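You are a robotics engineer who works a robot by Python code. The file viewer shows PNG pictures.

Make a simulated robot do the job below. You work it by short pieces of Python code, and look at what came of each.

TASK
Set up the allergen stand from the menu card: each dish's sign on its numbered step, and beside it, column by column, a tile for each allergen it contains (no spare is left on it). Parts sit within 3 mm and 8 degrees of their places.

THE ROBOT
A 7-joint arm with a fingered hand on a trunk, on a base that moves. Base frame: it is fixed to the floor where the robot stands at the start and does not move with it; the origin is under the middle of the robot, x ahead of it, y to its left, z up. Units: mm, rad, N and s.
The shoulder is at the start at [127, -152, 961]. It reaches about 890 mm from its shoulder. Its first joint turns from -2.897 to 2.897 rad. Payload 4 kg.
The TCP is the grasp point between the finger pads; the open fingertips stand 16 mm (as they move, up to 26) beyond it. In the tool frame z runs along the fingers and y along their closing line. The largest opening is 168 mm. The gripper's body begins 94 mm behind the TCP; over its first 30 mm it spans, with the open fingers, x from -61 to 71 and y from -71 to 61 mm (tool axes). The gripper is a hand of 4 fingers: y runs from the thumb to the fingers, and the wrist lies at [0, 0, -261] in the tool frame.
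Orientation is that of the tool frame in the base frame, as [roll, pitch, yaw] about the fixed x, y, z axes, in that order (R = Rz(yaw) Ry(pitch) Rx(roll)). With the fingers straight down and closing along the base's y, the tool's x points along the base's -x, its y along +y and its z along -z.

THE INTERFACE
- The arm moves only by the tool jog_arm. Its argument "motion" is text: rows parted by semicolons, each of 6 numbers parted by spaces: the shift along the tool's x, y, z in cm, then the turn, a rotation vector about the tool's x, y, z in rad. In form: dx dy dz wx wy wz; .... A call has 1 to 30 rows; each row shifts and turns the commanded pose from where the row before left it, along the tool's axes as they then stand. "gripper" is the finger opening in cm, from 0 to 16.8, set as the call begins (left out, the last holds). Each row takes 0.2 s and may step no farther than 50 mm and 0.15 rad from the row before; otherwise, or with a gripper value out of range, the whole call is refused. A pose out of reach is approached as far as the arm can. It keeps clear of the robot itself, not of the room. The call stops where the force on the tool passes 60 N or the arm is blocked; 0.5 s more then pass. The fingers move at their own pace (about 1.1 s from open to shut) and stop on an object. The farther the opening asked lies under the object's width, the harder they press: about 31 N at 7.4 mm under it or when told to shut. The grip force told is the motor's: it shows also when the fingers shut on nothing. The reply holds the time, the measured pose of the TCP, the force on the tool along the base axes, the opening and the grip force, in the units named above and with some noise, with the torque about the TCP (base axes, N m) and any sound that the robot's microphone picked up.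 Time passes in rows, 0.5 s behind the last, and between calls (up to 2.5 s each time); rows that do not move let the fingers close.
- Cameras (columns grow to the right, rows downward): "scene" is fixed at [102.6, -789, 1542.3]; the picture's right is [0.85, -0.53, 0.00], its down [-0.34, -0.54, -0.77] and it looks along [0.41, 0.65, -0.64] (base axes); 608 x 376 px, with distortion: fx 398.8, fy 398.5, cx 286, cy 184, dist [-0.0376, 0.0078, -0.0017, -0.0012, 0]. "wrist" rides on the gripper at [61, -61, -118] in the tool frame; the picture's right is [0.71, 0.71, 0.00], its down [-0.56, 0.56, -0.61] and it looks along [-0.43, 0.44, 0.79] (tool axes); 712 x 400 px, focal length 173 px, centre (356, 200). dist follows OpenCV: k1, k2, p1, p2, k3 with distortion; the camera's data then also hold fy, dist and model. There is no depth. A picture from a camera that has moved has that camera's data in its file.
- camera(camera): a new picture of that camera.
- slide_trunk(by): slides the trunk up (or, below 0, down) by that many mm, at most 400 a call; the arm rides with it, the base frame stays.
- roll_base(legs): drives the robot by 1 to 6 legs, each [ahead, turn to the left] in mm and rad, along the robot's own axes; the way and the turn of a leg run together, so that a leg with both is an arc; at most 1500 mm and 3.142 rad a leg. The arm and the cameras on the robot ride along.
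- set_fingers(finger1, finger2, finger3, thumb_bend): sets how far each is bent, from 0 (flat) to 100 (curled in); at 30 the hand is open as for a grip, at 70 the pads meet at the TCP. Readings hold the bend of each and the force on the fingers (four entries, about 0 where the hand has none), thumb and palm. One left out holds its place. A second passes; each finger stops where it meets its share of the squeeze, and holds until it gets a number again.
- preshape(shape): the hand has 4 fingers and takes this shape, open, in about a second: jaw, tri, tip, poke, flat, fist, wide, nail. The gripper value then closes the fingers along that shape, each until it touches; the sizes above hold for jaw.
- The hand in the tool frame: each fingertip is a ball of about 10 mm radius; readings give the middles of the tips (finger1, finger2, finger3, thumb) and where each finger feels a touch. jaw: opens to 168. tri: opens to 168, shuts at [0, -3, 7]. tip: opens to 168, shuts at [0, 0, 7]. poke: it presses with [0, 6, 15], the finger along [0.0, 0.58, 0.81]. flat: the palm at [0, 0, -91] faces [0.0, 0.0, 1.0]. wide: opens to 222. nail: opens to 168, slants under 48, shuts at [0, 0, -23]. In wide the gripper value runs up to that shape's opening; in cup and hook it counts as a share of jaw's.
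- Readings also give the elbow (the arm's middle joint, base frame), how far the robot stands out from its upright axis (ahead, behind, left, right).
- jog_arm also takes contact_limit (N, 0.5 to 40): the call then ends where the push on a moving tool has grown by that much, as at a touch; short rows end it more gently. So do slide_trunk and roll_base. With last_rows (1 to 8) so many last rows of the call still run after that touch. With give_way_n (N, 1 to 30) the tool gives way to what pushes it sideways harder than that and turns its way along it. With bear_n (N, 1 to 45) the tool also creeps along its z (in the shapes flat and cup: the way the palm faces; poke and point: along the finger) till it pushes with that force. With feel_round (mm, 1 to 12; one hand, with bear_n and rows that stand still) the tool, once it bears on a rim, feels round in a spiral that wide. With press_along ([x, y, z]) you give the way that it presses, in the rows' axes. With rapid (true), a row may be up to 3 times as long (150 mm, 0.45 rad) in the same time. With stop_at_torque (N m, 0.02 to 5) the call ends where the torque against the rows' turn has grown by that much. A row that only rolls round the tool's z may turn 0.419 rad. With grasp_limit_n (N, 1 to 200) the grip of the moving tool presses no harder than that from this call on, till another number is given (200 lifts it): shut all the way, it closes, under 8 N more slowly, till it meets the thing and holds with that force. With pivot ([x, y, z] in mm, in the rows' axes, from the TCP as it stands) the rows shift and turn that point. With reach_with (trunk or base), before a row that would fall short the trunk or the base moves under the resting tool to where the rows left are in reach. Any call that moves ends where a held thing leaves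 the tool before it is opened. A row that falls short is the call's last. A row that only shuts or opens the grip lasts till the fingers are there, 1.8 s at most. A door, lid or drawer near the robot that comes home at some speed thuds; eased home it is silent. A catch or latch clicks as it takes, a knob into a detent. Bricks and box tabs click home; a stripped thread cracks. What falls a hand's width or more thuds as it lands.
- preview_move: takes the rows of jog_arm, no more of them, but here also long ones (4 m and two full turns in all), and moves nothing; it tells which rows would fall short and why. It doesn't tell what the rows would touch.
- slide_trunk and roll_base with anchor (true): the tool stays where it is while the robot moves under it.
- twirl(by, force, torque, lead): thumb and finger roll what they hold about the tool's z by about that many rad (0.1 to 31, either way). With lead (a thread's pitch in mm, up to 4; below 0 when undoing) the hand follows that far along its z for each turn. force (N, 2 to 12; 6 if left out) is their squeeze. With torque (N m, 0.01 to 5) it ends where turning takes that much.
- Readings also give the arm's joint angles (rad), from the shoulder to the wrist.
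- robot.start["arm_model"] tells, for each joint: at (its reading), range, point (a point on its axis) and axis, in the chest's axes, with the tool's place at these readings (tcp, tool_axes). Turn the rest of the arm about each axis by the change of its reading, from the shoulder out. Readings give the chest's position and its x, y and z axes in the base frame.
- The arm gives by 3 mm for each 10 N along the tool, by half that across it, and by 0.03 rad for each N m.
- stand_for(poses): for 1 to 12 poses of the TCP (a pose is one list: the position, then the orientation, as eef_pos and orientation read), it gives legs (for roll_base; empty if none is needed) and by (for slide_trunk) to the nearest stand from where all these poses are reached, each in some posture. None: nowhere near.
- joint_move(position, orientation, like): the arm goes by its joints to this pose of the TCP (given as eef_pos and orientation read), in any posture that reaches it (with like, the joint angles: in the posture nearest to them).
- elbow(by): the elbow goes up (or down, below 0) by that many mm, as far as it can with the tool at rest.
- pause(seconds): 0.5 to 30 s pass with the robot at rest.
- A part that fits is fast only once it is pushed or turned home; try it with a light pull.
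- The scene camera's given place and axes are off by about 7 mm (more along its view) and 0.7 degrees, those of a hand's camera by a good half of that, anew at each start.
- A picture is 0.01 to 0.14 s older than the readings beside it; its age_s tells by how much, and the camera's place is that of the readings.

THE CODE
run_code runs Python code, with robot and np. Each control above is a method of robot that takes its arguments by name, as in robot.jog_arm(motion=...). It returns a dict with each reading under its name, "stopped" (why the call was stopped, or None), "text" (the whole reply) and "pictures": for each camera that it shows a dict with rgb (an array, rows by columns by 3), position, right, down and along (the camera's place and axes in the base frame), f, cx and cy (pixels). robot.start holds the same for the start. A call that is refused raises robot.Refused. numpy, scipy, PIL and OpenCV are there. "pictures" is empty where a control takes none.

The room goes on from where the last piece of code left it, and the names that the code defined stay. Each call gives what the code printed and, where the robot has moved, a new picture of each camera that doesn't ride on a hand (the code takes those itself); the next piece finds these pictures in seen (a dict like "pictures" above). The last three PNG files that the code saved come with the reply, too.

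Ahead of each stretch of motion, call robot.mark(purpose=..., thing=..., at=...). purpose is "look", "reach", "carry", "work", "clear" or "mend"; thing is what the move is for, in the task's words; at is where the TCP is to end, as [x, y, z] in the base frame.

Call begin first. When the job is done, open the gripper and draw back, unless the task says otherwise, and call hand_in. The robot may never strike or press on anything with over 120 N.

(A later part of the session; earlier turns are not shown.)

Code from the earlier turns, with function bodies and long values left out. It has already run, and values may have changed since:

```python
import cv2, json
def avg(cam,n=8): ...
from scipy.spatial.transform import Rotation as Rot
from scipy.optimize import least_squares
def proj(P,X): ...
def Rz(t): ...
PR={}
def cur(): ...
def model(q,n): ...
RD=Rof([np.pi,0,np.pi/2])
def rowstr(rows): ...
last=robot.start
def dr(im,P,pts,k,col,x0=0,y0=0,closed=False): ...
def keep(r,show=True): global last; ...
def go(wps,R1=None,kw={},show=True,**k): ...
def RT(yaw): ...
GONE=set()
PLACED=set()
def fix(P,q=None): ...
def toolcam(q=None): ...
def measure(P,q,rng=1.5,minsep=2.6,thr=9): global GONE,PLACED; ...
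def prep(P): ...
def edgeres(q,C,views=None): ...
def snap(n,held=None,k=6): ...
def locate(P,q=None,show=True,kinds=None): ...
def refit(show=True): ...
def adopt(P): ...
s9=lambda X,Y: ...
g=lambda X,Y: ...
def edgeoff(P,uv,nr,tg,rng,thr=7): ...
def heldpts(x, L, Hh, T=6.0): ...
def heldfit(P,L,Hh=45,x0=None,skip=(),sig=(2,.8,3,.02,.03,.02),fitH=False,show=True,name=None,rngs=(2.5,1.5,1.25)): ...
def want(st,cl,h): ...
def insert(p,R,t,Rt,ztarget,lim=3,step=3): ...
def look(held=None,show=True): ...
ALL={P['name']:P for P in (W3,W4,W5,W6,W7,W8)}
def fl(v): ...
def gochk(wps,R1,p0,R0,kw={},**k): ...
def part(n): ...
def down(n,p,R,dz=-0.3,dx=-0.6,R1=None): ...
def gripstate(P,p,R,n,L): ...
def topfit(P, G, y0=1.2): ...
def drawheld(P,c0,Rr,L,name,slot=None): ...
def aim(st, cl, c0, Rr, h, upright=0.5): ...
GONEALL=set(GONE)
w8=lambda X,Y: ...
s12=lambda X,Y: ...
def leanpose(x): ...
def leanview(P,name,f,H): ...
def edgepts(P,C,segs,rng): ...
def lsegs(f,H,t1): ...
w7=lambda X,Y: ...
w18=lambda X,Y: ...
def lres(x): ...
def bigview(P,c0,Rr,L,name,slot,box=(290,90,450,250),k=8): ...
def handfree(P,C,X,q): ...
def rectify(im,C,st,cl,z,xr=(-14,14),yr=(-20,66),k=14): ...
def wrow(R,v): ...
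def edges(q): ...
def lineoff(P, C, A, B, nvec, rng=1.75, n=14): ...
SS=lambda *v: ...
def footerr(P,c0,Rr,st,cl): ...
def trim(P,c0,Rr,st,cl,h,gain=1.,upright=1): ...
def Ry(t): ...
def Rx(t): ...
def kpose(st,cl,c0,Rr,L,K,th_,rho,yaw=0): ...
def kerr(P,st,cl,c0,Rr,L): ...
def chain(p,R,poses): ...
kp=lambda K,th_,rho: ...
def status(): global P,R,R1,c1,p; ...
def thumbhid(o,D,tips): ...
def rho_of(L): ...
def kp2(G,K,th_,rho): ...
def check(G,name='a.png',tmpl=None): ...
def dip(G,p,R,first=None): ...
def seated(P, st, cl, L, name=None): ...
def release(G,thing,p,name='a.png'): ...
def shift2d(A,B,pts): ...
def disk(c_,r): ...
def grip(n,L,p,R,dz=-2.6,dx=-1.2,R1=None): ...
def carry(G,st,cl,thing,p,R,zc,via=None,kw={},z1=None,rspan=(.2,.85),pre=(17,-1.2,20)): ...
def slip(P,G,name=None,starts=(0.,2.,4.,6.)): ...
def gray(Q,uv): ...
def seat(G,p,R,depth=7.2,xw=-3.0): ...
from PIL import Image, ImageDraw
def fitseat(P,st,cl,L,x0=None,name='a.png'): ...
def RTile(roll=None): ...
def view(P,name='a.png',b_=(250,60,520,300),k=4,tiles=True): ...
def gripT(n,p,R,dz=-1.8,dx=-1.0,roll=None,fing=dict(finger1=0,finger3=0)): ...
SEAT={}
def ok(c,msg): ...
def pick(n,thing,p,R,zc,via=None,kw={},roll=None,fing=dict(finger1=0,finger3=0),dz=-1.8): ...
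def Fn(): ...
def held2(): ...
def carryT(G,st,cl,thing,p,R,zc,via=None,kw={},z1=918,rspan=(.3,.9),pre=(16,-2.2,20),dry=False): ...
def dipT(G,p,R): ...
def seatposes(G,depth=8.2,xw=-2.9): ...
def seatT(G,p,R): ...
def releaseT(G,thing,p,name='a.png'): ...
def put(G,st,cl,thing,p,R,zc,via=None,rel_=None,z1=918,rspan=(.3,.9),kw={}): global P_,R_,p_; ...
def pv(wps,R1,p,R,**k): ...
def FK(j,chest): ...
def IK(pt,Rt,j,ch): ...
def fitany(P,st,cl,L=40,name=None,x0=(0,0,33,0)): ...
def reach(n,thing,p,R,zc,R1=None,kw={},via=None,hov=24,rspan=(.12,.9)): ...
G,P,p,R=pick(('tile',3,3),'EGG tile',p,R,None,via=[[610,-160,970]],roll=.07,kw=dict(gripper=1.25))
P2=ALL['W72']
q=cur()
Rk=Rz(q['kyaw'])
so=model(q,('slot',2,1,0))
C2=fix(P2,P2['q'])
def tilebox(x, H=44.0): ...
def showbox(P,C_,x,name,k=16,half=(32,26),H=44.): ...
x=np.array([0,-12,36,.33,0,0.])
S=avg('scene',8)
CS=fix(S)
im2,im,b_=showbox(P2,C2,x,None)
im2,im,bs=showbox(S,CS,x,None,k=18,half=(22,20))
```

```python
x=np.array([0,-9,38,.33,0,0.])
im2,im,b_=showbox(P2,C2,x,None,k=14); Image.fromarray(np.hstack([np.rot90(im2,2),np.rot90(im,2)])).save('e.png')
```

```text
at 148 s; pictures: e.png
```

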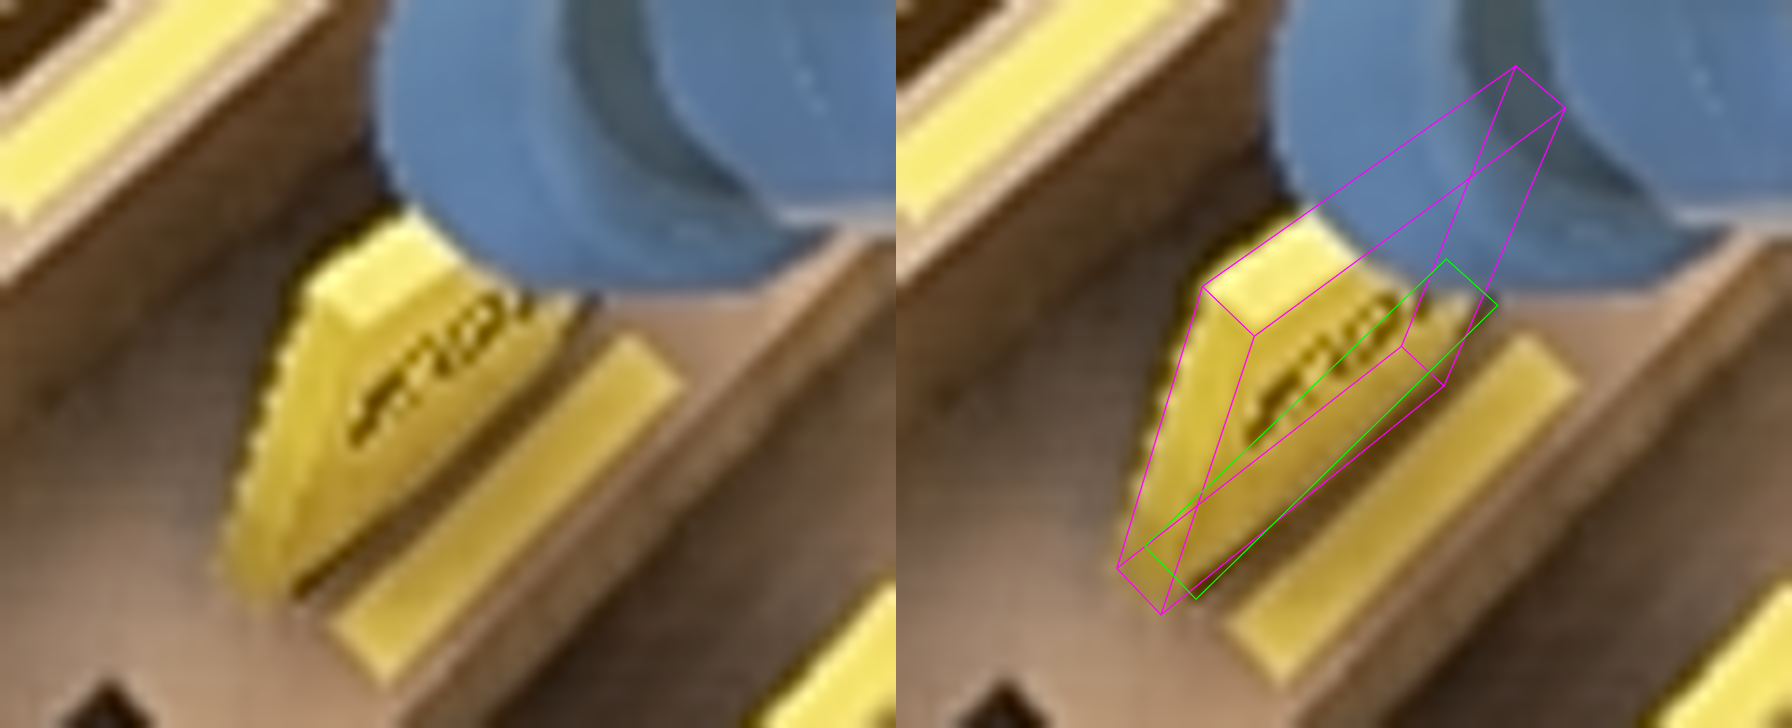

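```python
ch=np.array(last['chest position']); print(ch,last['joint angles'])
so=model(q,('slot',2,1,0)); j=np.array([1.426,-1.534,0.66,1.04,0.059,1.145,0.044])
for th in (0,-.06):
  for path in ([(-8,75,.05),(-8,62,.12),(-8,62,.16),(-8,37,.16),(-5,40,.08),(-4,41,0),(-2,41,-.08),(0,35,-.15),(0,70,-.1)],):
    j=np.array([1.426,-1.534,0.66,1.04,0.059,1.145,0.044])
    for y,h,ro in path:
        j,s,er=IK(so+[0,y,h],Rk@Rx(ro)@Ry(th)@RD,j,ch); print(th,y,h,ro,np.round(j,2),'%.3f'%s,er<1e-3)
```

```text
[ 100.5   -1.4 1102.4] [1.627, -0.824, 0.913, 1.222, -0.101, 1.052, -0.674]
0 -8 75 0.05 [ 1.03 -0.98  0.79  0.9  -0.38  1.44  0.35] 0.112 True
0 -8 62 0.12 [ 0.94 -0.81  0.76  1.02 -0.55  1.34  0.43] 0.131 True
0 -8 62 0.16 [ 0.88 -0.7   0.74  1.06 -0.67  1.31  0.49] 0.124 True
0 -8 37 0.16 [ 0.97 -0.83  0.8   1.05 -0.57  1.27  0.42] 0.154 True
0 -5 40 0.08 [ 1.05 -1.    0.81  0.99 -0.33  1.32  0.3 ] 0.163 True
0 -4 41 0 [ 1.1  -1.15  0.85  0.92 -0.    1.37  0.08] 0.157 True
0 -2 41 -0.08 [ 1.03 -1.17  0.82  0.98  0.36  1.34 -0.18] 0.174 True
0 0 35 -0.15 [ 0.95 -1.14  0.8   1.05  0.54  1.28 -0.31] 0.183 True
0 0 70 -0.1 [ 0.92 -1.08  0.75  1.01  0.53  1.38 -0.34] 0.142 True
-0.06 -8 75 0.05 [ 1.16 -1.15  0.81  0.88 -0.27  1.39  0.28] 0.127 True
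-0.06 -8 62 0.12 [ 1.11 -1.02  0.79  0.97 -0.48  1.3   0.41] 0.152 True
-0.06 -8 62 0.16 [ 1.06 -0.93  0.77  1.   -0.6   1.27  0.48] 0.148 True
-0.06 -8 37 0.16 [ 1.13 -1.02  0.83  0.99 -0.51  1.23  0.41] 0.175 True
-0.06 -5 40 0.08 [ 1.19 -1.17  0.85  0.94 -0.29  1.29  0.28] 0.180 True
-0.06 -4 41 0 [ 1.22 -1.29  0.87  0.89  0.02  1.32  0.07] 0.182 True
-0.06 -2 41 -0.08 [ 1.16 -1.32  0.84  0.94  0.34  1.3  -0.15] 0.198 True
-0.06 0 35 -0.15 [ 1.08 -1.3   0.82  1.01  0.52  1.25 -0.27] 0.206 True
-0.06 0 70 -0.1 [ 1.06 -1.25  0.77  0.96  0.5   1.34 -0.28] 0.167 True
at 148 s; pictures: none, as the robot has not moved
```

```python
robot.mark(purpose='mend',thing='EGG tile',at=fl(p))
keep(robot.jog_arm(motion='0 0 0 0 0 0',gripper=1.3)); print(last['bend'],last['fingertips'],last.get('touch'))
GONE.discard(('tile',3,3)); GONEALL.discard(('tile',3,3)); PLACED.discard((2,1))
P,p,R=look(); view(P,'a.png',b_=(315,125,415,225),k=9)
```

```text
t 149.3 p [497.0, -496.2, 850.5] o [3.141, -0.066, 1.529] F [-0.3, -0.5, 0.5] w 11.8 gf 0.1 ff [0.0, 0.3, 0.0, 0.1, 0.1, 0.0]   
[5.0, 67.0, 4.0, 67.0] [[123.4, -0.3, -12.0], [-0.7, 15.4, 7.8], [-124.7, -0.5, -13.1], [-0.1, -15.9, 7.2]] [None, [-1.8, 33.5, -1.8], None, None]
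W75 edges 288 rms 0.47 dt [-0.34 -2.61  0.44] dr [ 0.5  -0.32 -1.35] TCP [ 497.34 -494.47  850.72] rot [ 69.73  -0.68 -42.72]
at 149 s; pictures: scene, a.png
```

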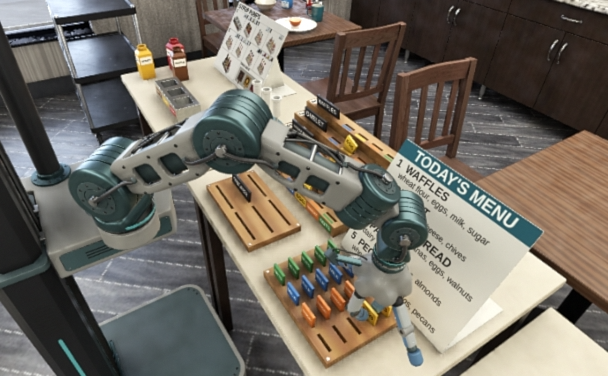

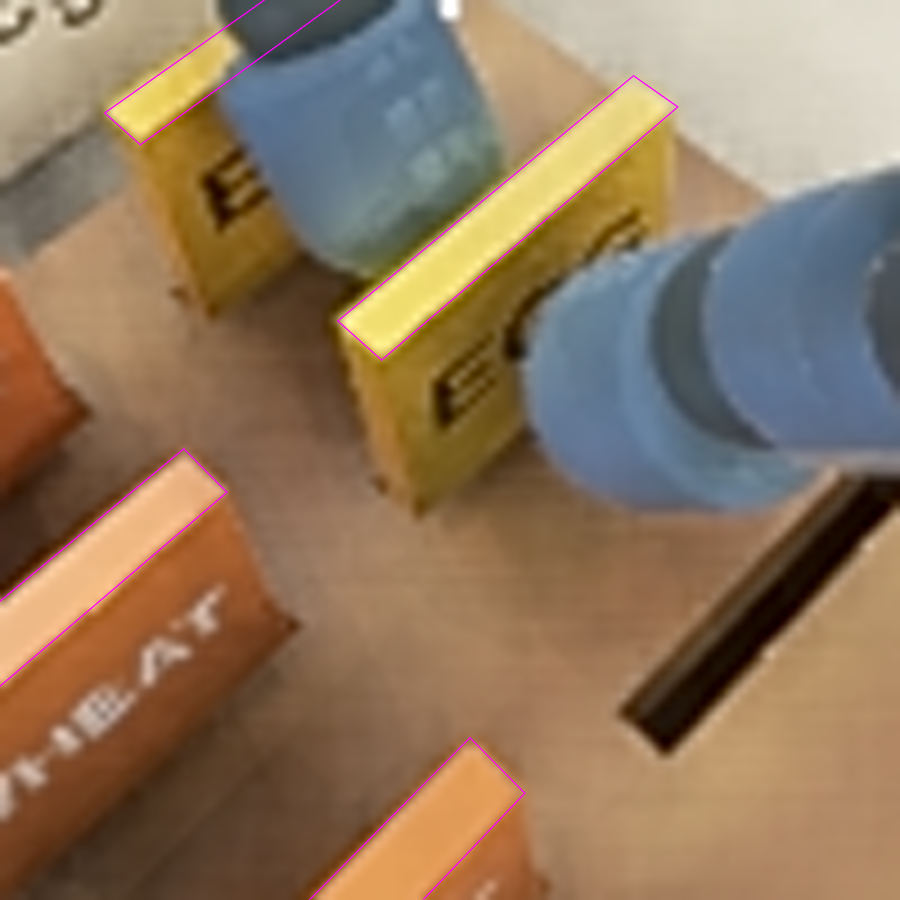

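```python
so=model(q,('slot',2,1,0)); RM=Rk@Rx(.16)@Ry(-.02)@RD
tg=so+Rk@[-1.0,-7.8,36.3]
robot.mark(purpose='mend',thing='EGG tile',at=fl(tg))
gochk([p+[-1,0,52],[615,-160,975],tg+[-8,0,48],tg+[0,0,27]],RM,p,R,rspan=(.3,.9),vmax=45,acc=14,vend=10)
P,p,R=look(); print(last['bend'],last['fingertips'],last.get('touch'),p-tg)
C2=fix(P,P['q']); x=np.array([0,-9,38,.32,0,0.])
im2,im,b_=showbox(P,C2,x,None,k=11,half=(40,36)); Image.fromarray(np.hstack([np.rot90(im2,2),np.rot90(im,2)])).save('e.png')
```

```text
t 153.0 p [739.7, -128.8, 988.4] o [3.12, -0.16, 1.553] F [0.8, 0.0, -0.5] w 13.2 gf 0.1 ff [0.0, 0.1, 0.0, 0.0, 0.1, 0.0]   
W76 edges 593 rms 0.30 dt [-0.3  -0.67 -0.62] dr [ 1.4  -0.54 -0.19] TCP [ 739.25 -128.03  988.32] rot [161.14 -23.49 -20.47]
[4.0, 67.0, 4.0, 67.0] [[123.2, 0.0, -12.4], [0.2, 16.4, 7.1], [-124.7, -0.5, -13.1], [-0.1, -15.9, 7.2]] None [-2.47 -0.21 26.56]
at 153 s; pictures: scene, e.png
```

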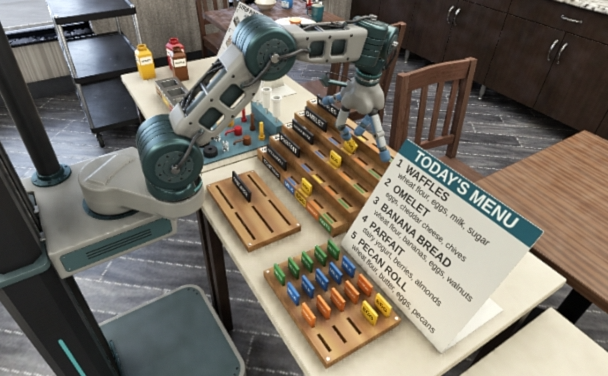

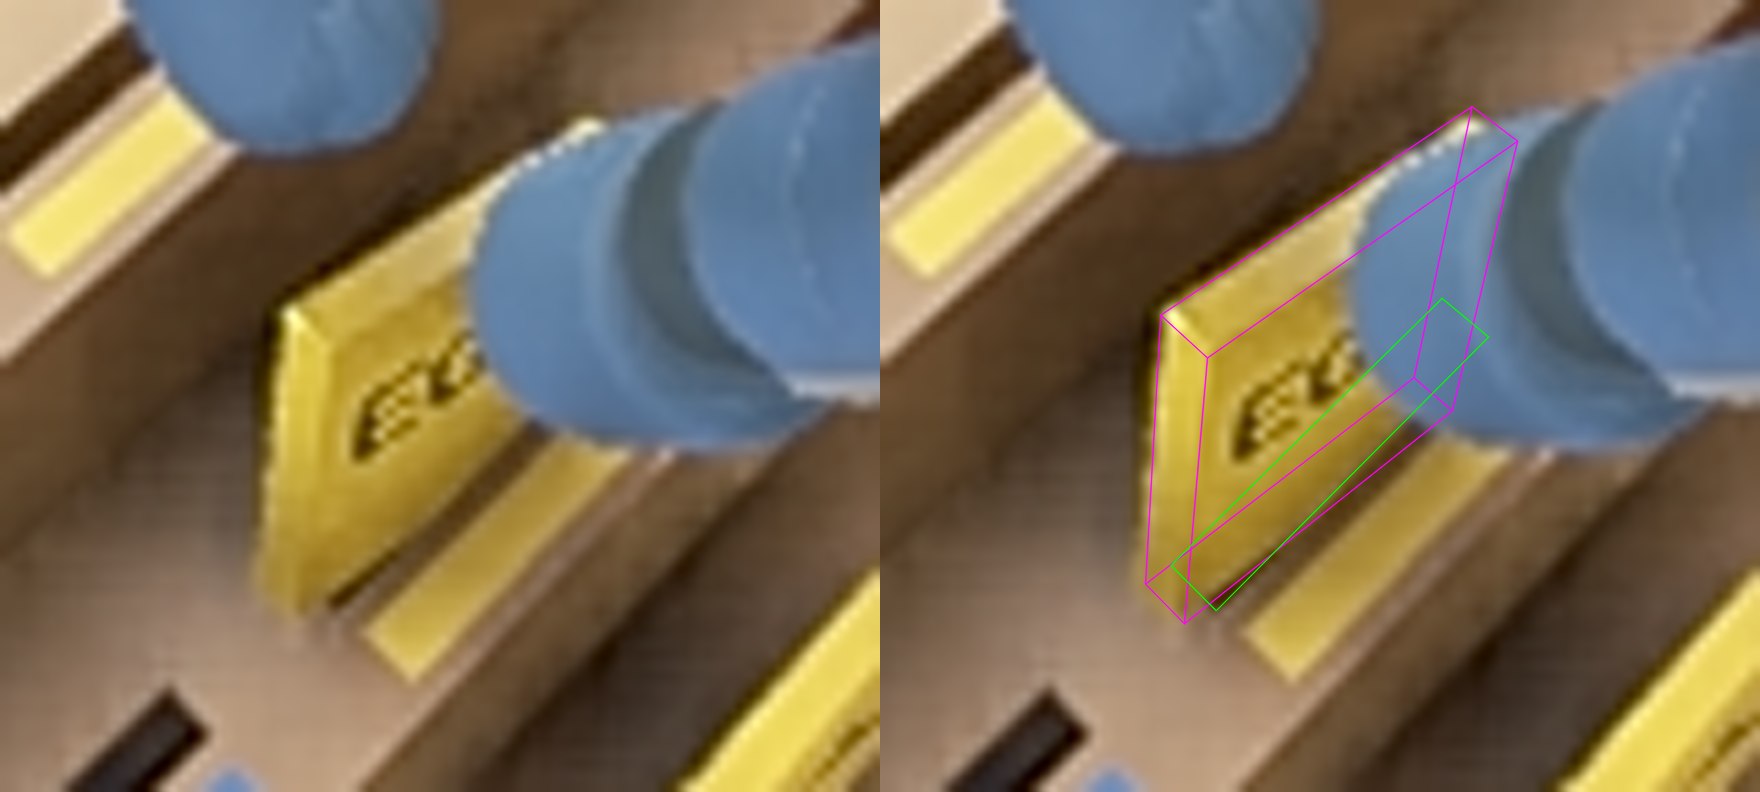

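```python
EB={'tf':((1,1,0),(1,-1,0),0,1),'tn':((-1,1,0),(-1,-1,0),0,1),'tl':((-1,1,0),(1,1,0),.2,.8),'tr':((-1,-1,0),(1,-1,0),.2,.8),'vf':((1,1,0),(1,1,1),0,.9),'vr':((-1,-1,0),(-1,-1,1),0,.5),'bl':((-1,1,1),(1,1,1),.2,.8),'bn':((-1,1,1),(-1,-1,1),.1,.3)}
def boxfit(Ps,x0,sig=(2,3,3,.1,.05,.01,3),rngs=(2,1.5,1.25),skip=()):
    x0=np.array(x0,float); x=x0.copy(); o=toolcam()['position']; Cs=[fix(P,P['q']) for P in Ps]
    for rng in rngs:
        V=tilebox(x[:6],x[6]); M=[]
        for i,(P,C_) in enumerate(zip(Ps,Cs)):
            for k,(a,b,t0,t1) in EB.items():
                if k in skip: continue
                A,B=V[a],V[b]; uv=proj(C_,[A,B]); ln=np.linalg.norm(uv[1]-uv[0]); tg_=(uv[1]-uv[0])/ln; nr=np.array([-tg_[1],tg_[0]]); m=max(3,int(ln*(t1-t0)/1.5))
                for t in t0+(t1-t0)*(np.arange(m)+1)/(m+1):
                    X=A+t*(B-A); Xt=P['R'].T@(X-P['p'])
                    if thumbhid(o,(Xt-o)[None],P['tips'])[0] or X[2]<so[2]+.3 and k!='bl': continue
                    u=proj(C_,X)[0]; of=edgeoff(P,u,nr,tg_,rng)
                    if of is not None: M.append((i,k,t,u+of*nr,nr))
        def res(x):
            V=tilebox(x[:6],x[6]); r=[(proj(Cs[i],V[EB[k][0]]+t*(V[EB[k][1]]-V[EB[k][0]]))[0]-u)@nr/.4 for i,k,t,u,nr in M]
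            xs=(Rk.T@((V[(1,-1,1)]+V[(-1,-1,1)])/2-so))[0]
            return np.r_[r,(x-x0)/sig,xs/.4]
        oo=least_squares(res,x,x_scale=sig,loss='soft_l1'); x=oo.x
    V=tilebox(x[:6],x[6]); f=lambda b: Rk.T@((V[(1,b,1)]+V[(-1,b,1)])/2-so)
    print('x',np.round(x,3).tolist(),'rms %.2f'%(.4*np.sqrt(np.mean(oo.fun[:len(M)]**2))),'left corner',f(1),'right corner',f(-1),{k:sum(m[1]==k for m in M) for k in EB})
    return x
xb=boxfit([ALL['W72'],P],[0,-9,38,.32,0,0,44]); xb1=boxfit([P],xb); xb2=boxfit([ALL['W72']],xb)
im2,im,b_=showbox(P,C2,xb[:6],None,k=11,half=(40,36),H=xb[6]); Image.fromarray(np.hstack([np.rot90(im2,2),np.rot90(im,2)])).save('e.png')
```

```text
x [0.584, -9.587, 36.228, 0.372, 0.008, -0.006, 42.427] rms 0.18 left corner [ 0.44 24.47  3.98] right corner [  0.21 -12.79 -10.57] {'tf': 15, 'tn': 11, 'tl': 6, 'tr': 0, 'vf': 27, 'vr': 0, 'bl': 6, 'bn': 6}
x [0.687, -9.711, 35.894, 0.384, 0.017, -0.006, 41.673] rms 0.17 left corner [ 0.19 24.44  4.74] right corner [ -0.03 -12.65 -10.23] {'tf': 10, 'tn': 6, 'tl': 3, 'tr': 0, 'vf': 15, 'vr': 0, 'bl': 3, 'bn': 4}
x [0.385, -9.203, 36.808, 0.368, 0.008, -0.006, 42.186] rms 0.11 left corner [ 0.27 24.65  4.66] right corner [  0.04 -12.67  -9.75] {'tf': 4, 'tn': 4, 'tl': 3, 'tr': 0, 'vf': 12, 'vr': 0, 'bl': 3, 'bn': 3}
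at 153 s; pictures: e.png
```

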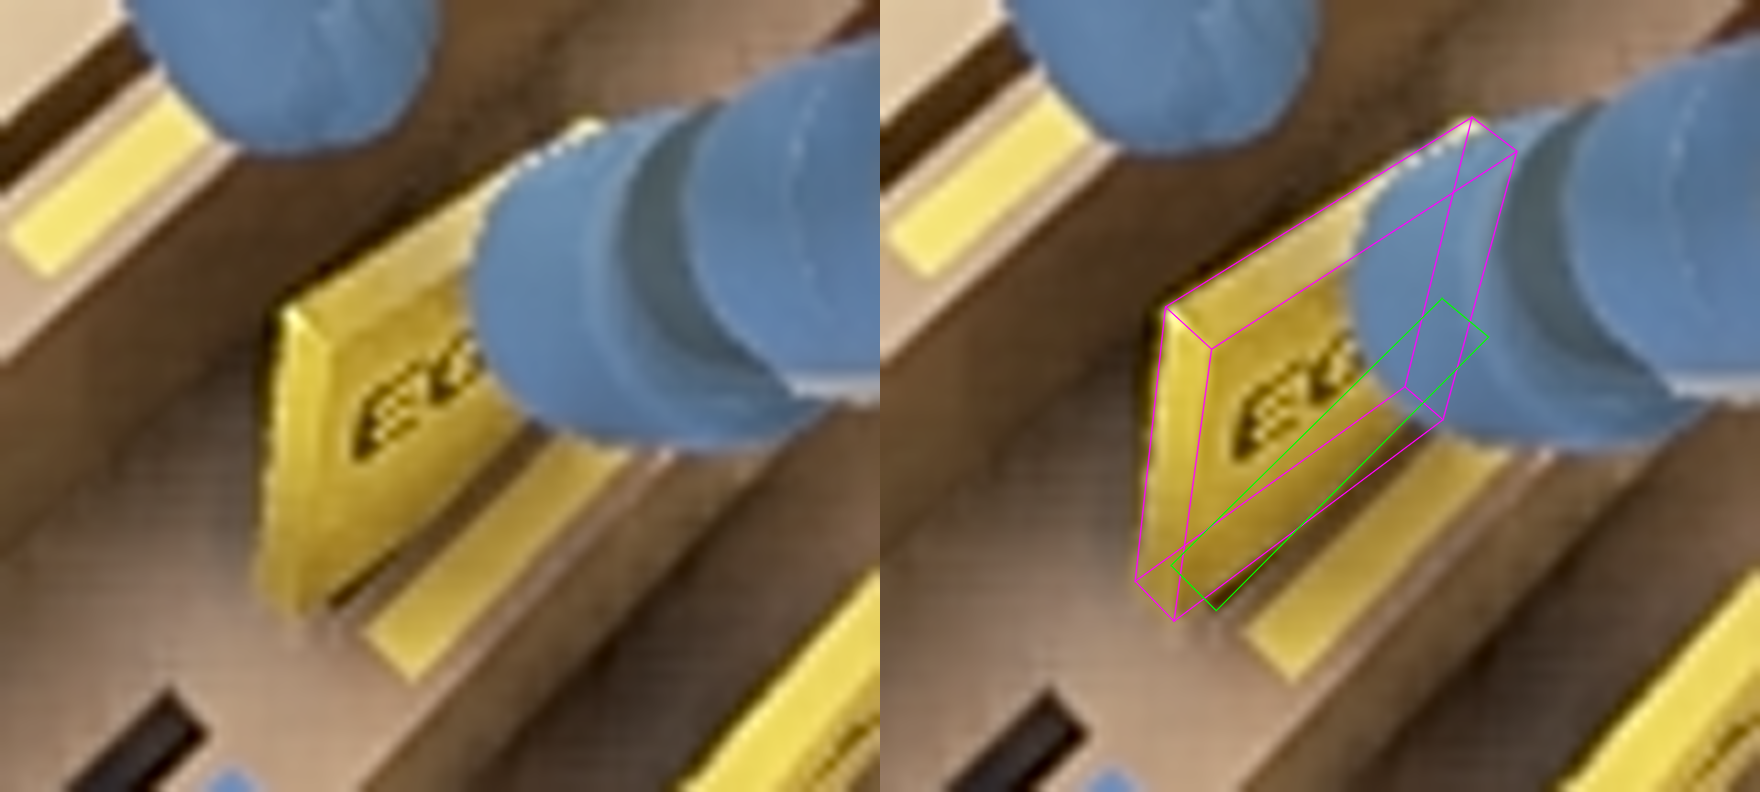

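```python
RM=Rk@Rx(.2)@Ry(-.01)@RD; tg=so+Rk@[-1.2,-8.1,35.5]
robot.mark(purpose='mend',thing='EGG tile',at=fl(tg))
go([tg+[0,0,17],tg],RM,p0=p,R0=R,rspan=(0,.4),vmax=12,acc=9,vend=6,rad=4); print(last['bend'],last.get('touch'))
ok(not last['stopped'] and Fn()<3,'down')
keep(robot.jog_arm(motion='0 0 0 0 0 0',gripper=0,grasp_limit_n=14)); print(last['bend'],last.get('touch'))
keep(robot.set_fingers(finger1=45,finger3=0)); print(last['bend'],last['fingertips'],last.get('touch'))
P,p,R=look(held=40); C2=fix(P,P['q'])
xg=boxfit([P],xb,sig=(2,1,1,.03,.05,.01,.3))
im2,im,b_=showbox(P,C2,xg[:6],None,k=11,half=(40,38),H=xg[6]); Image.fromarray(np.hstack([np.rot90(im2,2),np.rot90(im,2)])).save('e.png')
```

```text
t 154.3 p [742.8, -127.7, 961.1] o [3.13, -0.197, 1.551] F [-0.6, -0.4, -0.5] w 13.2 gf 0.1 ff [0.0, 0.1, 0.0, 0.0, 0.1, 0.0]   
[4.0, 67.0, 4.0, 67.0] None
t 155.7 p [742.8, -127.9, 960.9] o [3.13, -0.197, 1.551] F [-0.8, 0.2, -0.3] w 4.5 gf 14.2 ff [0.1, 12.3, 0.1, 0.1, 12.2, 0.1]   
[14.0, 70.0, 14.0, 69.0] [None, [0.1, 4.5, 6.2], None, [0.7, -2.1, 5.6]]
t 156.7 p [742.8, -127.9, 961.0] o [3.129, -0.197, 1.55] F [-0.1, -1.6, -0.4] w 80.7 gf 11.7 ff [0.1, 11.9, 0.0, 0.1, 11.8, 0.0]   
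[29.0, 70.0, 0.0, 69.0] [[95.0, 0.4, 5.7], [-0.3, 10.1, 5.9], [-127.2, 0.5, -14.1], [0.3, -9.3, 6.4]] [None, [0.3, 3.8, 5.1], None, [-0.4, -2.5, 5.7]]
W77 edges 570 rms 0.32 dt [-0.97 -0.35  0.85] dr [ 0.52 -1.12 -1.11] TCP [ 741.6  -127.91  961.62] rot [197.15 -14.02 -22.3 ]
x [0.377, -9.498, 37.571, 0.348, 0.011, 0.002, 42.544] rms 0.10 left corner [-0.17 23.81  4.4 ] right corner [ -0.1  -13.79  -9.24] {'tf': 25, 'tn': 11, 'tl': 3, 'tr': 3, 'vf': 17, 'vr': 0, 'bl': 3, 'bn': 4}
at 157 s; pictures: scene, e.png
```

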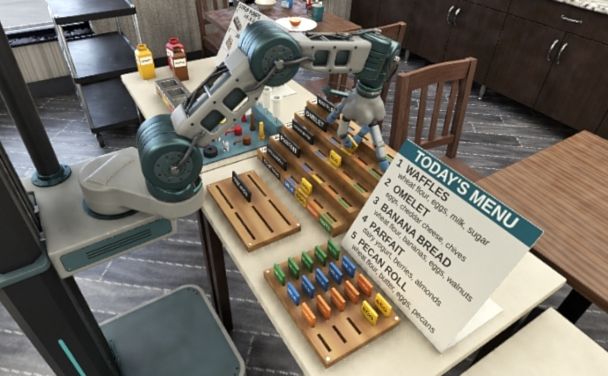

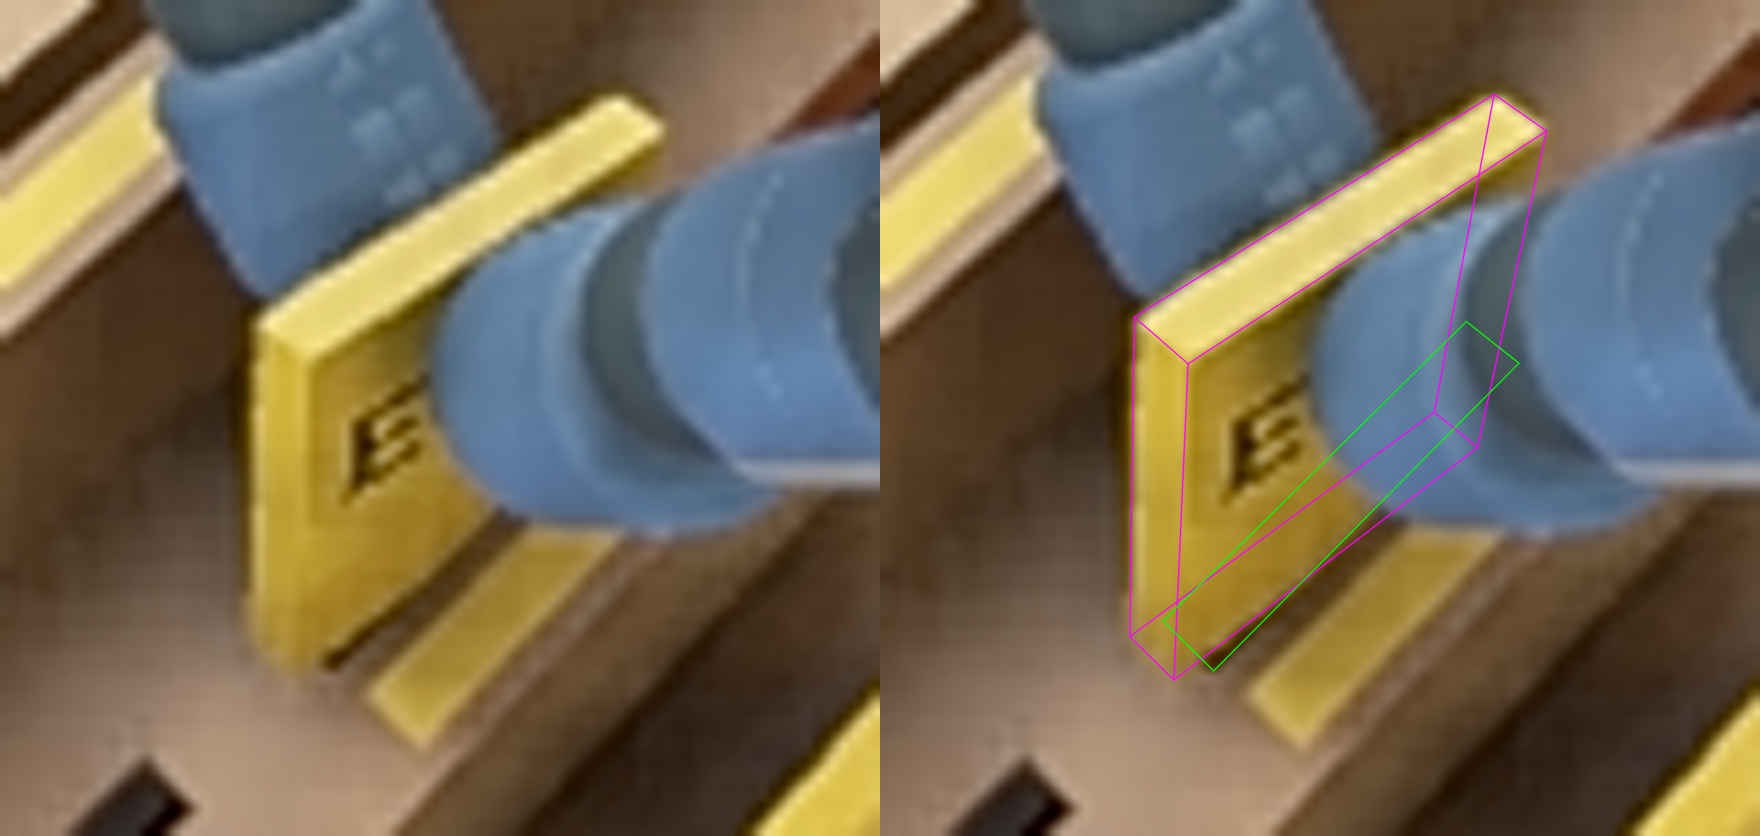

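```python
def inhand(x,P):
    top=so+Rk@x[:3]; Rw=Rk@Rz(x[5])@Rx(x[3])@Ry(x[4]); return P['R'].T@(top-P['p']),P['R'].T@Rw
def handfor(ih,yr,zr,phi,H=42.5,xa=0.):
    Rw=Rk@Rx(phi); top=so+Rk@[xa,yr,zr]+Rw@[0,20,H]; Rt=Rw@ih[1].T; return top-Rt@ih[0],Rt
def xfrom(ih,P,H=42.5):
    top=Rk.T@(P['p']+P['R']@ih[0]-so); a=Rot.from_matrix(Rk.T@P['R']@ih[1]).as_euler('yxz'); return np.r_[top,a[1],a[0],a[2],H]
ih=inhand(xg,P)
ps=[handfor(ih,*v) for v in ((-14.3,-8.0,.325),(-15.5,-6.3,.28),(-16.6,-4.8,.24),(-17.6,-3.5,.2),(-18.5,-2.2,.16),(-19.2,-1.2,.125))]
print([np.round(a-so,1).tolist() for a,b in ps]); rows=chain(p,R,ps); print(robot.preview_move(motion=rowstr(rows))['text'][:80])
robot.mark(purpose='mend',thing='EGG tile',at=fl(handfor(ih,-20,-6.5,0)[0]))
keep(robot.jog_arm(motion=rowstr(rows),contact_limit=3.5)); print(last['bend'],last['fingertips'],last.get('touch'))
P,p,R=look(held=40); C2=fix(P,P['q']); x0=xfrom(ih,P); print(np.round(x0,3).tolist())
xg=boxfit([P],x0,sig=(1,1,.5,.02,.05,.01,.2))
im2,im,b_=showbox(P,C2,xg[:6],None,k=11,half=(40,40),H=xg[6]); Image.fromarray(np.hstack([np.rot90(im2,2),np.rot90(im,2)])).save('e.png')
```

```text
[[-1.6, -7.3, 37.2], [-1.6, -6.5, 38.5], [-1.6, -5.8, 39.6], [-1.6, -5.0, 40.5], [-1.6, -4.2, 41.2], [-1.6, -3.4, 41.7]]
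every row is in reach
fingertips at the last pose, as now bent (base frame): [[7
t 158.4 p [742.6, -122.9, 968.8] o [3.123, 0.02, 1.541] F [-1.0, -0.6, -0.3] w 79.3 gf 11.5 ff [0.1, 11.9, 0.0, 0.0, 11.8, 0.0]   
[30.0, 70.0, 0.0, 69.0] [[94.4, 0.2, 7.2], [-0.3, 10.1, 5.9], [-127.2, 0.5, -14.1], [0.3, -9.3, 6.4]] [None, [-0.7, 3.9, 5.9], None, [-0.1, -2.2, 6.6]]
W78 edges 581 rms 0.32 dt [-0.2  -0.33  0.17] dr [0.89 0.24 0.98] TCP [ 741.13 -123.53  967.12] rot [-20.43 -17.54 -29.66]
[-0.224, -4.803, 43.393, 0.131, 0.005, -0.006, 42.5]
x [-0.294, -4.817, 43.484, 0.134, 0.002, -0.002, 42.572] rms 0.19 left corner [-0.33 20.68  3.96] right corner [ -0.43 -18.96  -1.37] {'tf': 25, 'tn': 11, 'tl': 3, 'tr': 3, 'vf': 17, 'vr': 0, 'bl': 3, 'bn': 4}
at 158 s; pictures: scene, e.png
```

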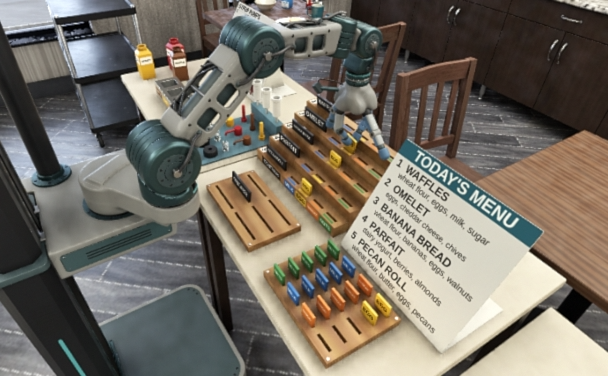

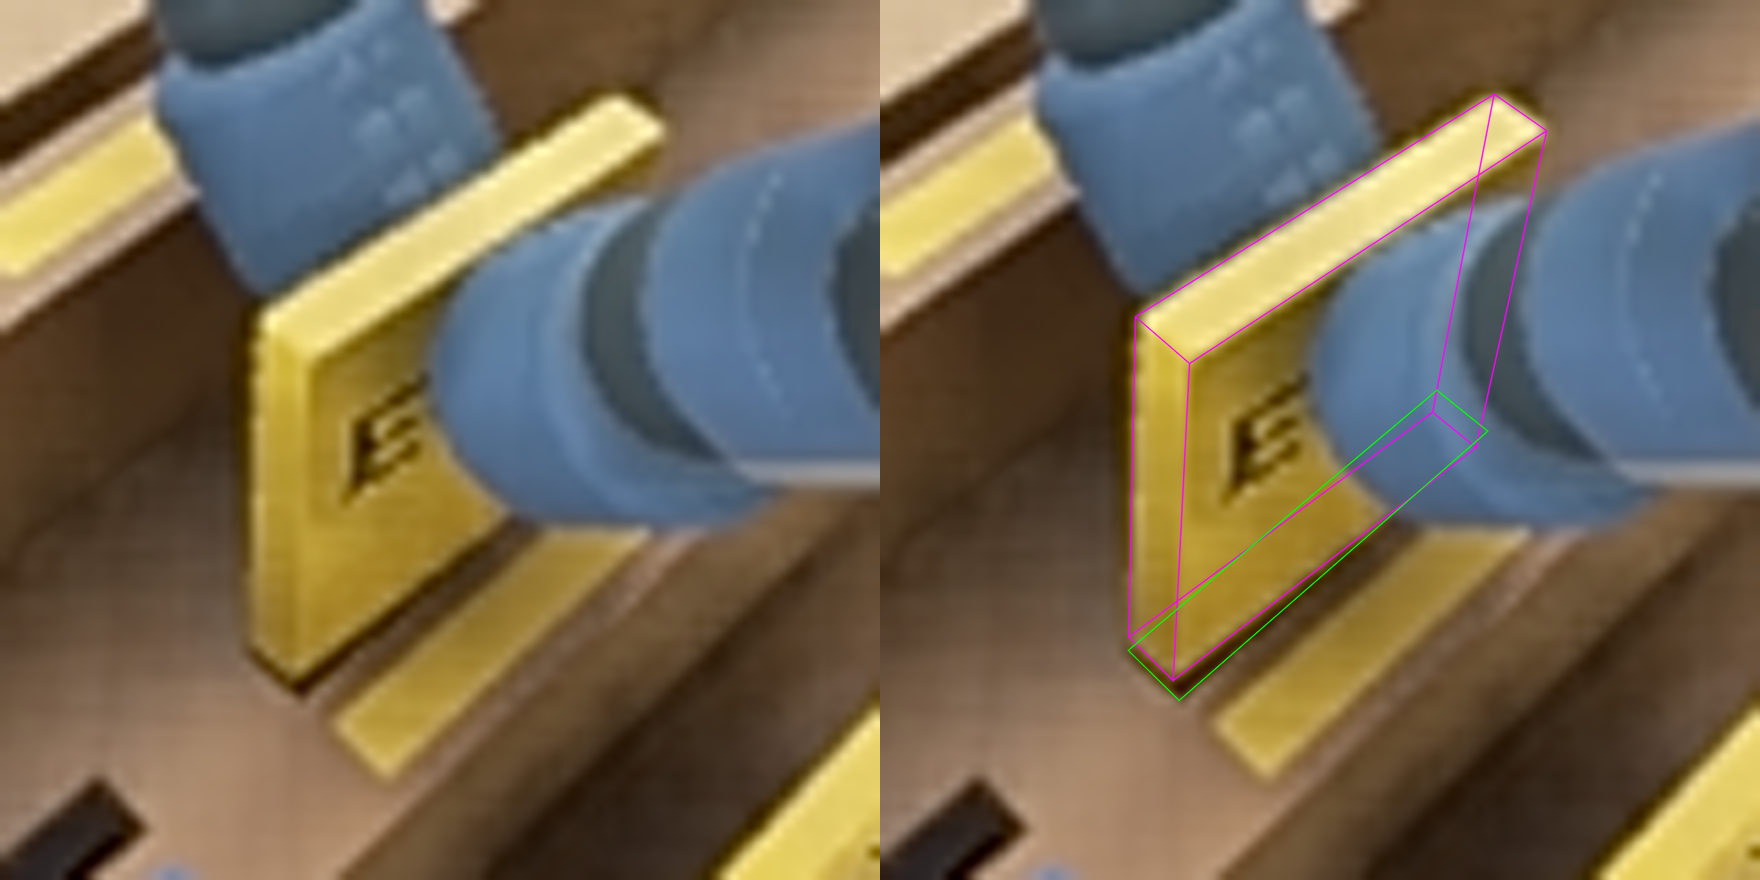

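```python
ih=inhand(xg,P)
ps=[handfor(ih,*v) for v in ((-19.7,-1.3,.095),(-20.2,-1.6,.06),(-20.3,-2.5,.03),(-20.2,-3.8,.01),(-20.1,-5.,0),(-20.,-6.2,0))]
print([np.round(a-so,1).tolist() for a,b in ps]); rows=chain(p,R,ps); ok(robot.preview_move(motion=rowstr(rows))['text'].startswith('every'),'pv')
keep(robot.jog_arm(motion=rowstr(rows),contact_limit=3.5)); print(last['bend'],last['fingertips'],last.get('touch'))
P,p,R=look(held=40); C2=fix(P,P['q']); x0=xfrom(ih,P); print(np.round(x0,3).tolist())
xg=boxfit([P],x0,sig=(1,1,.5,.02,.05,.01,.2),skip=('bl','bn'))
im2,im,b_=showbox(P,C2,xg[:6],None,k=11,half=(40,40),H=xg[6]); Image.fromarray(np.hstack([np.rot90(im2,2),np.rot90(im,2)])).save('e.png')
```

```text
[[-1.5, -2.6, 41.0], [-1.4, -1.6, 40.1], [-1.4, -0.5, 38.6], [-1.4, 0.5, 36.9], [-1.4, 1.0, 35.5], [-1.4, 1.1, 34.3]]
t 160.0 p [741.9, -118.2, 960.0] o [3.117, 0.154, 1.543] F [-0.1, 0.2, -0.2] w 79.3 gf 12.0 ff [0.0, 11.7, 0.0, 0.1, 11.9, 0.0]   
[30.0, 70.0, 0.0, 69.0] [[94.4, 0.2, 7.2], [-0.3, 10.1, 5.9], [-127.2, 0.5, -14.1], [0.3, -9.3, 6.4]] [None, [0.2, 3.7, 6.1], None, [-0.3, -2.4, 5.8]]
W79 edges 527 rms 0.32 dt [-0.62  0.16  0.76] dr [-0.44 -0.69 -0.6 ] TCP [ 742.   -118.29  959.83] rot [-152.64  -21.62  -26.81]
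[0.437, 0.697, 36.357, 0.002, -0.003, -0.0, 42.5]
x [0.273, 0.869, 36.635, -0.004, 0.003, 0.002, 42.5] rms 0.20 left corner [ 0.13 20.68 -5.95] right corner [  0.19 -19.32  -5.78] {'tf': 25, 'tn': 11, 'tl': 3, 'tr': 3, 'vf': 17, 'vr': 1, 'bl': 0, 'bn': 0}
at 160 s; pictures: scene, e.png
```

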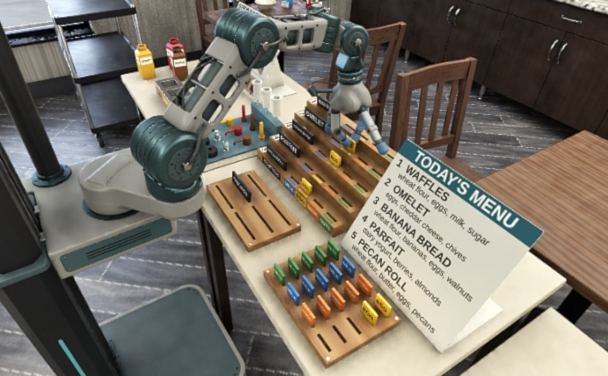

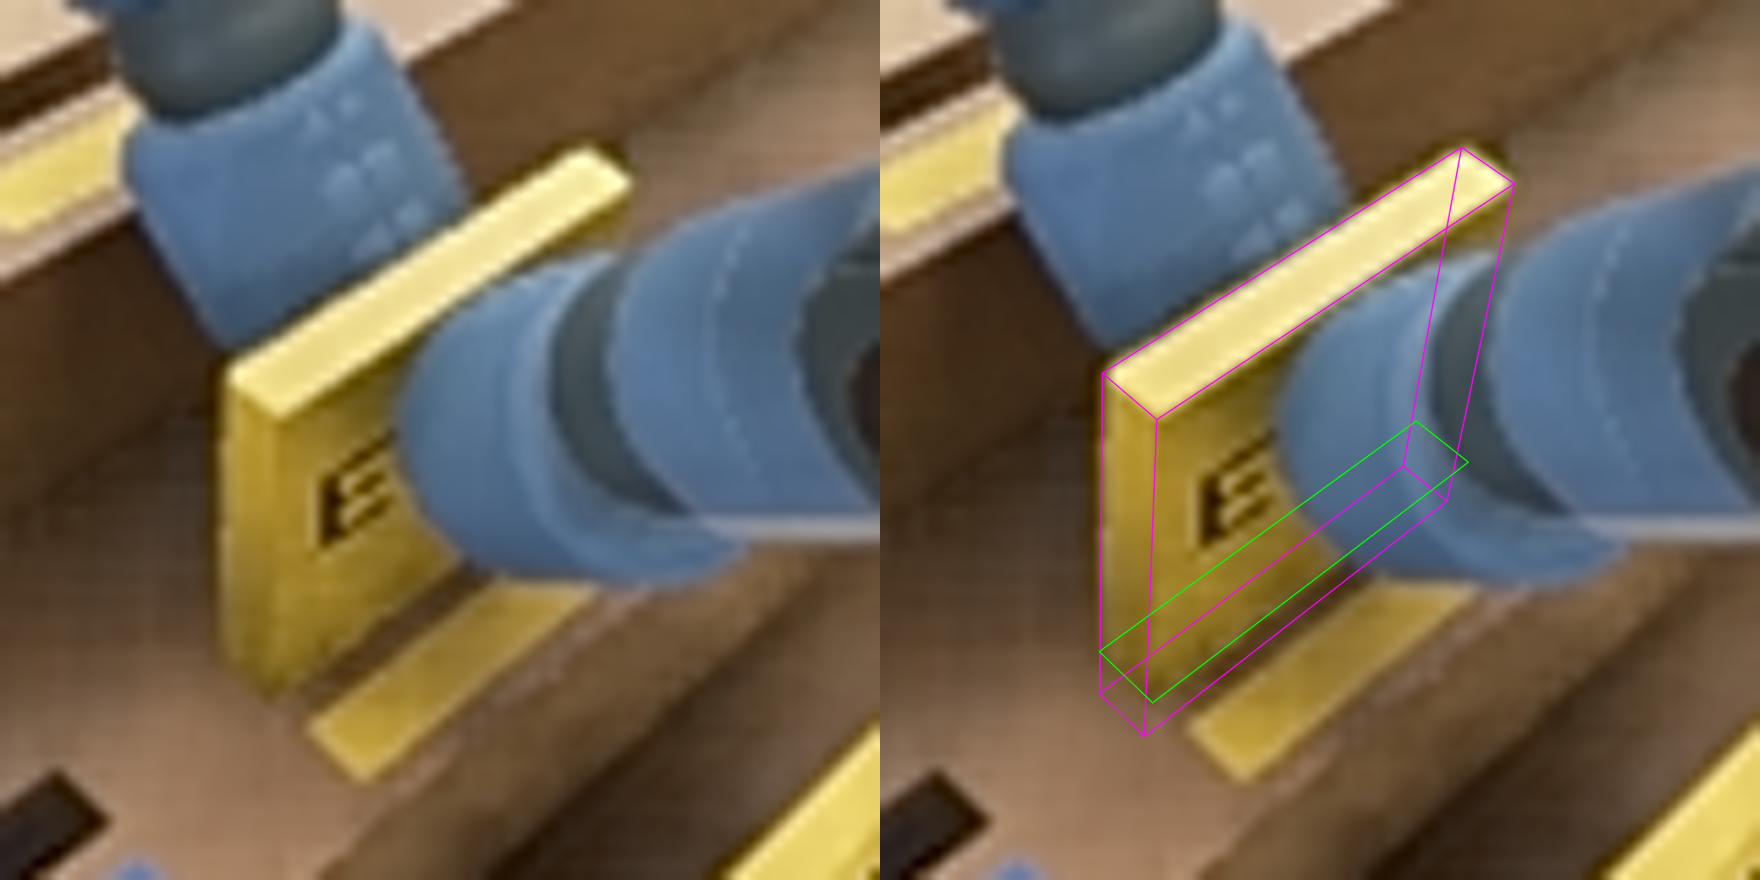

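```python
robot.mark(purpose='clear',thing='EGG tile',at=fl(p+[0,0,35]))
keep(robot.set_fingers(finger1=40,finger2=66,thumb_bend=65)); print(last['bend'],last['fingertips'],last.get('touch')); PLACED.add((2,1))
P,p,R=look(show=False); SEAT[(2,1)]=fitseat(P,2,1,40,[0,0,33,0],'d.png')
```

```text
t 161.3 p [741.4, -117.6, 960.9] o [3.117, 0.154, 1.543] F [-3.2, 0.7, 0.4] w 80.1 gf 1.5 ff [0.0, 2.8, 0.0, 0.1, 0.0, 0.1]   
[30.0, 67.0, 0.0, 65.0] [[93.3, 0.7, 5.8], [-0.2, 16.9, 6.0], [-131.1, 0.1, -19.3], [-0.2, -20.1, 6.0]] [None, [1.0, 27.3, 6.2], None, None]
top: across 0.5 along -0.5 height 32.7 roll -0.014 n 56 rms 0.16
at 161 s; pictures: scene, d.png
```

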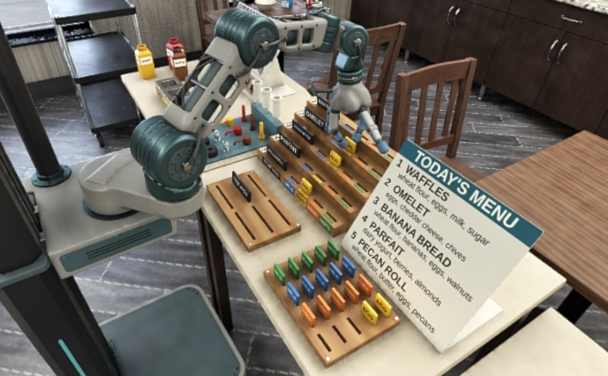

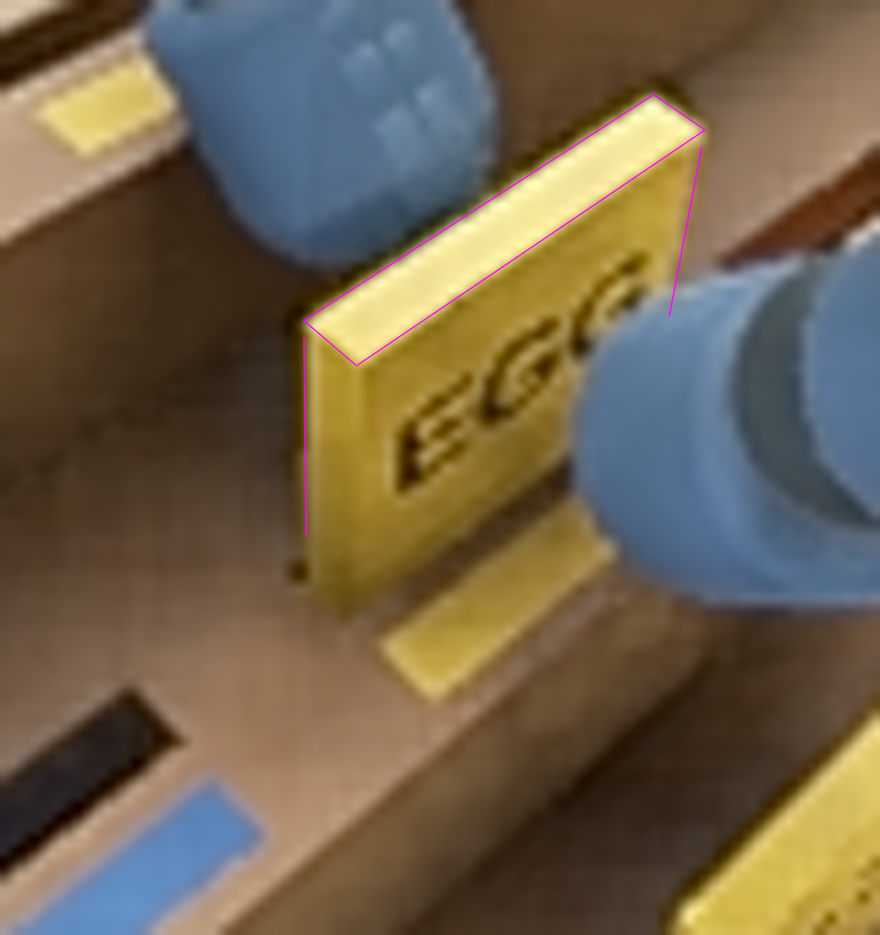

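```python
robot.mark(purpose='clear',thing='EGG tile',at=fl(p+[-40,-10,45]))
gochk([p+[-2,0,34],p+[-45,-10,45]],Rk@Ry(-.05)@RD,p,R,rspan=(.3,1),vmax=40,acc=14); print(last['bend'],last.get('touch'))
P,p,R=look(); x=fitany(P,2,1,name='a.png'); ok(abs(x[2]-33)<3 and abs(x[3])<.05,'tile moved')
G,P,p,R=pick(('tile',3,3),'EGG tile',p,R,None,via=[[610,-160,975]],roll=.07,kw=dict(gripper=1.2),dz=-1.3)
```

```text
t 162.9 p [698.0, -127.2, 1005.0] o [3.092, 0.004, 1.549] F [-0.9, -0.6, 0.3] w 67.7 gf 0.0 ff [0.0, 0.0, 0.1, 0.0, 0.1, 0.0]   
[36.0, 66.0, 0.0, 65.0] None
W81 edges 510 rms 0.34 dt [ 0.64 -0.24  0.47] dr [ 0.23 -0.98 -0.68] TCP [ 697.09 -127.9  1004.99] rot [ -3.6  -48.52 -22.83]
top: across -0.1 along 0.1 height 33.5 roll -0.022 n 45 rms 0.28
t 166.2 p [498.6, -496.3, 878.4] o [3.138, -0.069, 1.533] F [-0.1, 0.6, -0.9] w 12.3 gf 0.0 ff [0.1, 0.0, 0.0, 0.0, 0.1, 0.1]   
W82 edges 289 rms 0.37 dt [ 0.49 -1.05  0.1 ] dr [2.22 0.73 0.99] TCP [ 497.51 -495.44  878.24] rot [ 66.34  -5.88 -38.54]
t 167.3 p [498.9, -494.7, 851.0] o [-3.138, -0.071, 1.534] F [0.1, 0.1, 0.3] w 12.3 gf 0.0 ff [0.0, 0.1, 0.0, 0.1, 0.1, 0.0]   
[5.0, 67.0, 5.0, 67.0] None
t 168.7 p [498.8, -494.9, 850.7] o [-3.138, -0.071, 1.534] F [0.0, 0.1, 0.8] w 4.4 gf 14.6 ff [0.0, 12.4, 0.0, 0.1, 12.5, 0.1]   
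[15.0, 70.0, 16.0, 69.0] [None, [-0.4, 3.1, 6.2], None, [0.5, -2.8, 6.9]]
t 169.6 p [498.8, -494.9, 850.7] o [-3.138, -0.071, 1.534] F [0.8, 0.1, 0.5] w 111.4 gf 12.6 ff [0.0, 12.0, 0.0, 0.0, 11.9, 0.1]   
[4.0, 70.0, 6.0, 69.0] [[125.3, 0.0, -14.0], [-0.3, 9.1, 5.6], [-123.0, -0.1, -11.7], [0.5, -10.8, 5.9]] [None, [-0.1, 2.6, 6.1], None, [0.4, -2.8, 6.1]]
W83 edges 279 rms 0.47 dt [ 0.5  -0.7   0.52] dr [0.58 0.97 0.58] TCP [ 497.08 -494.64  851.21] rot [ 71.64   2.31 -38.88]
in slot: along -0.54 lean 0.29 mm yaw -0.001 top [-0.98  1.09 -2.07] foot [-4.13  0.91 41.82] {'tn': 9, 'tf': 14, 'tl': 3, 'tr': 3, 'vr': 2}
at 170 s; pictures: scene, a.png, b.png
```

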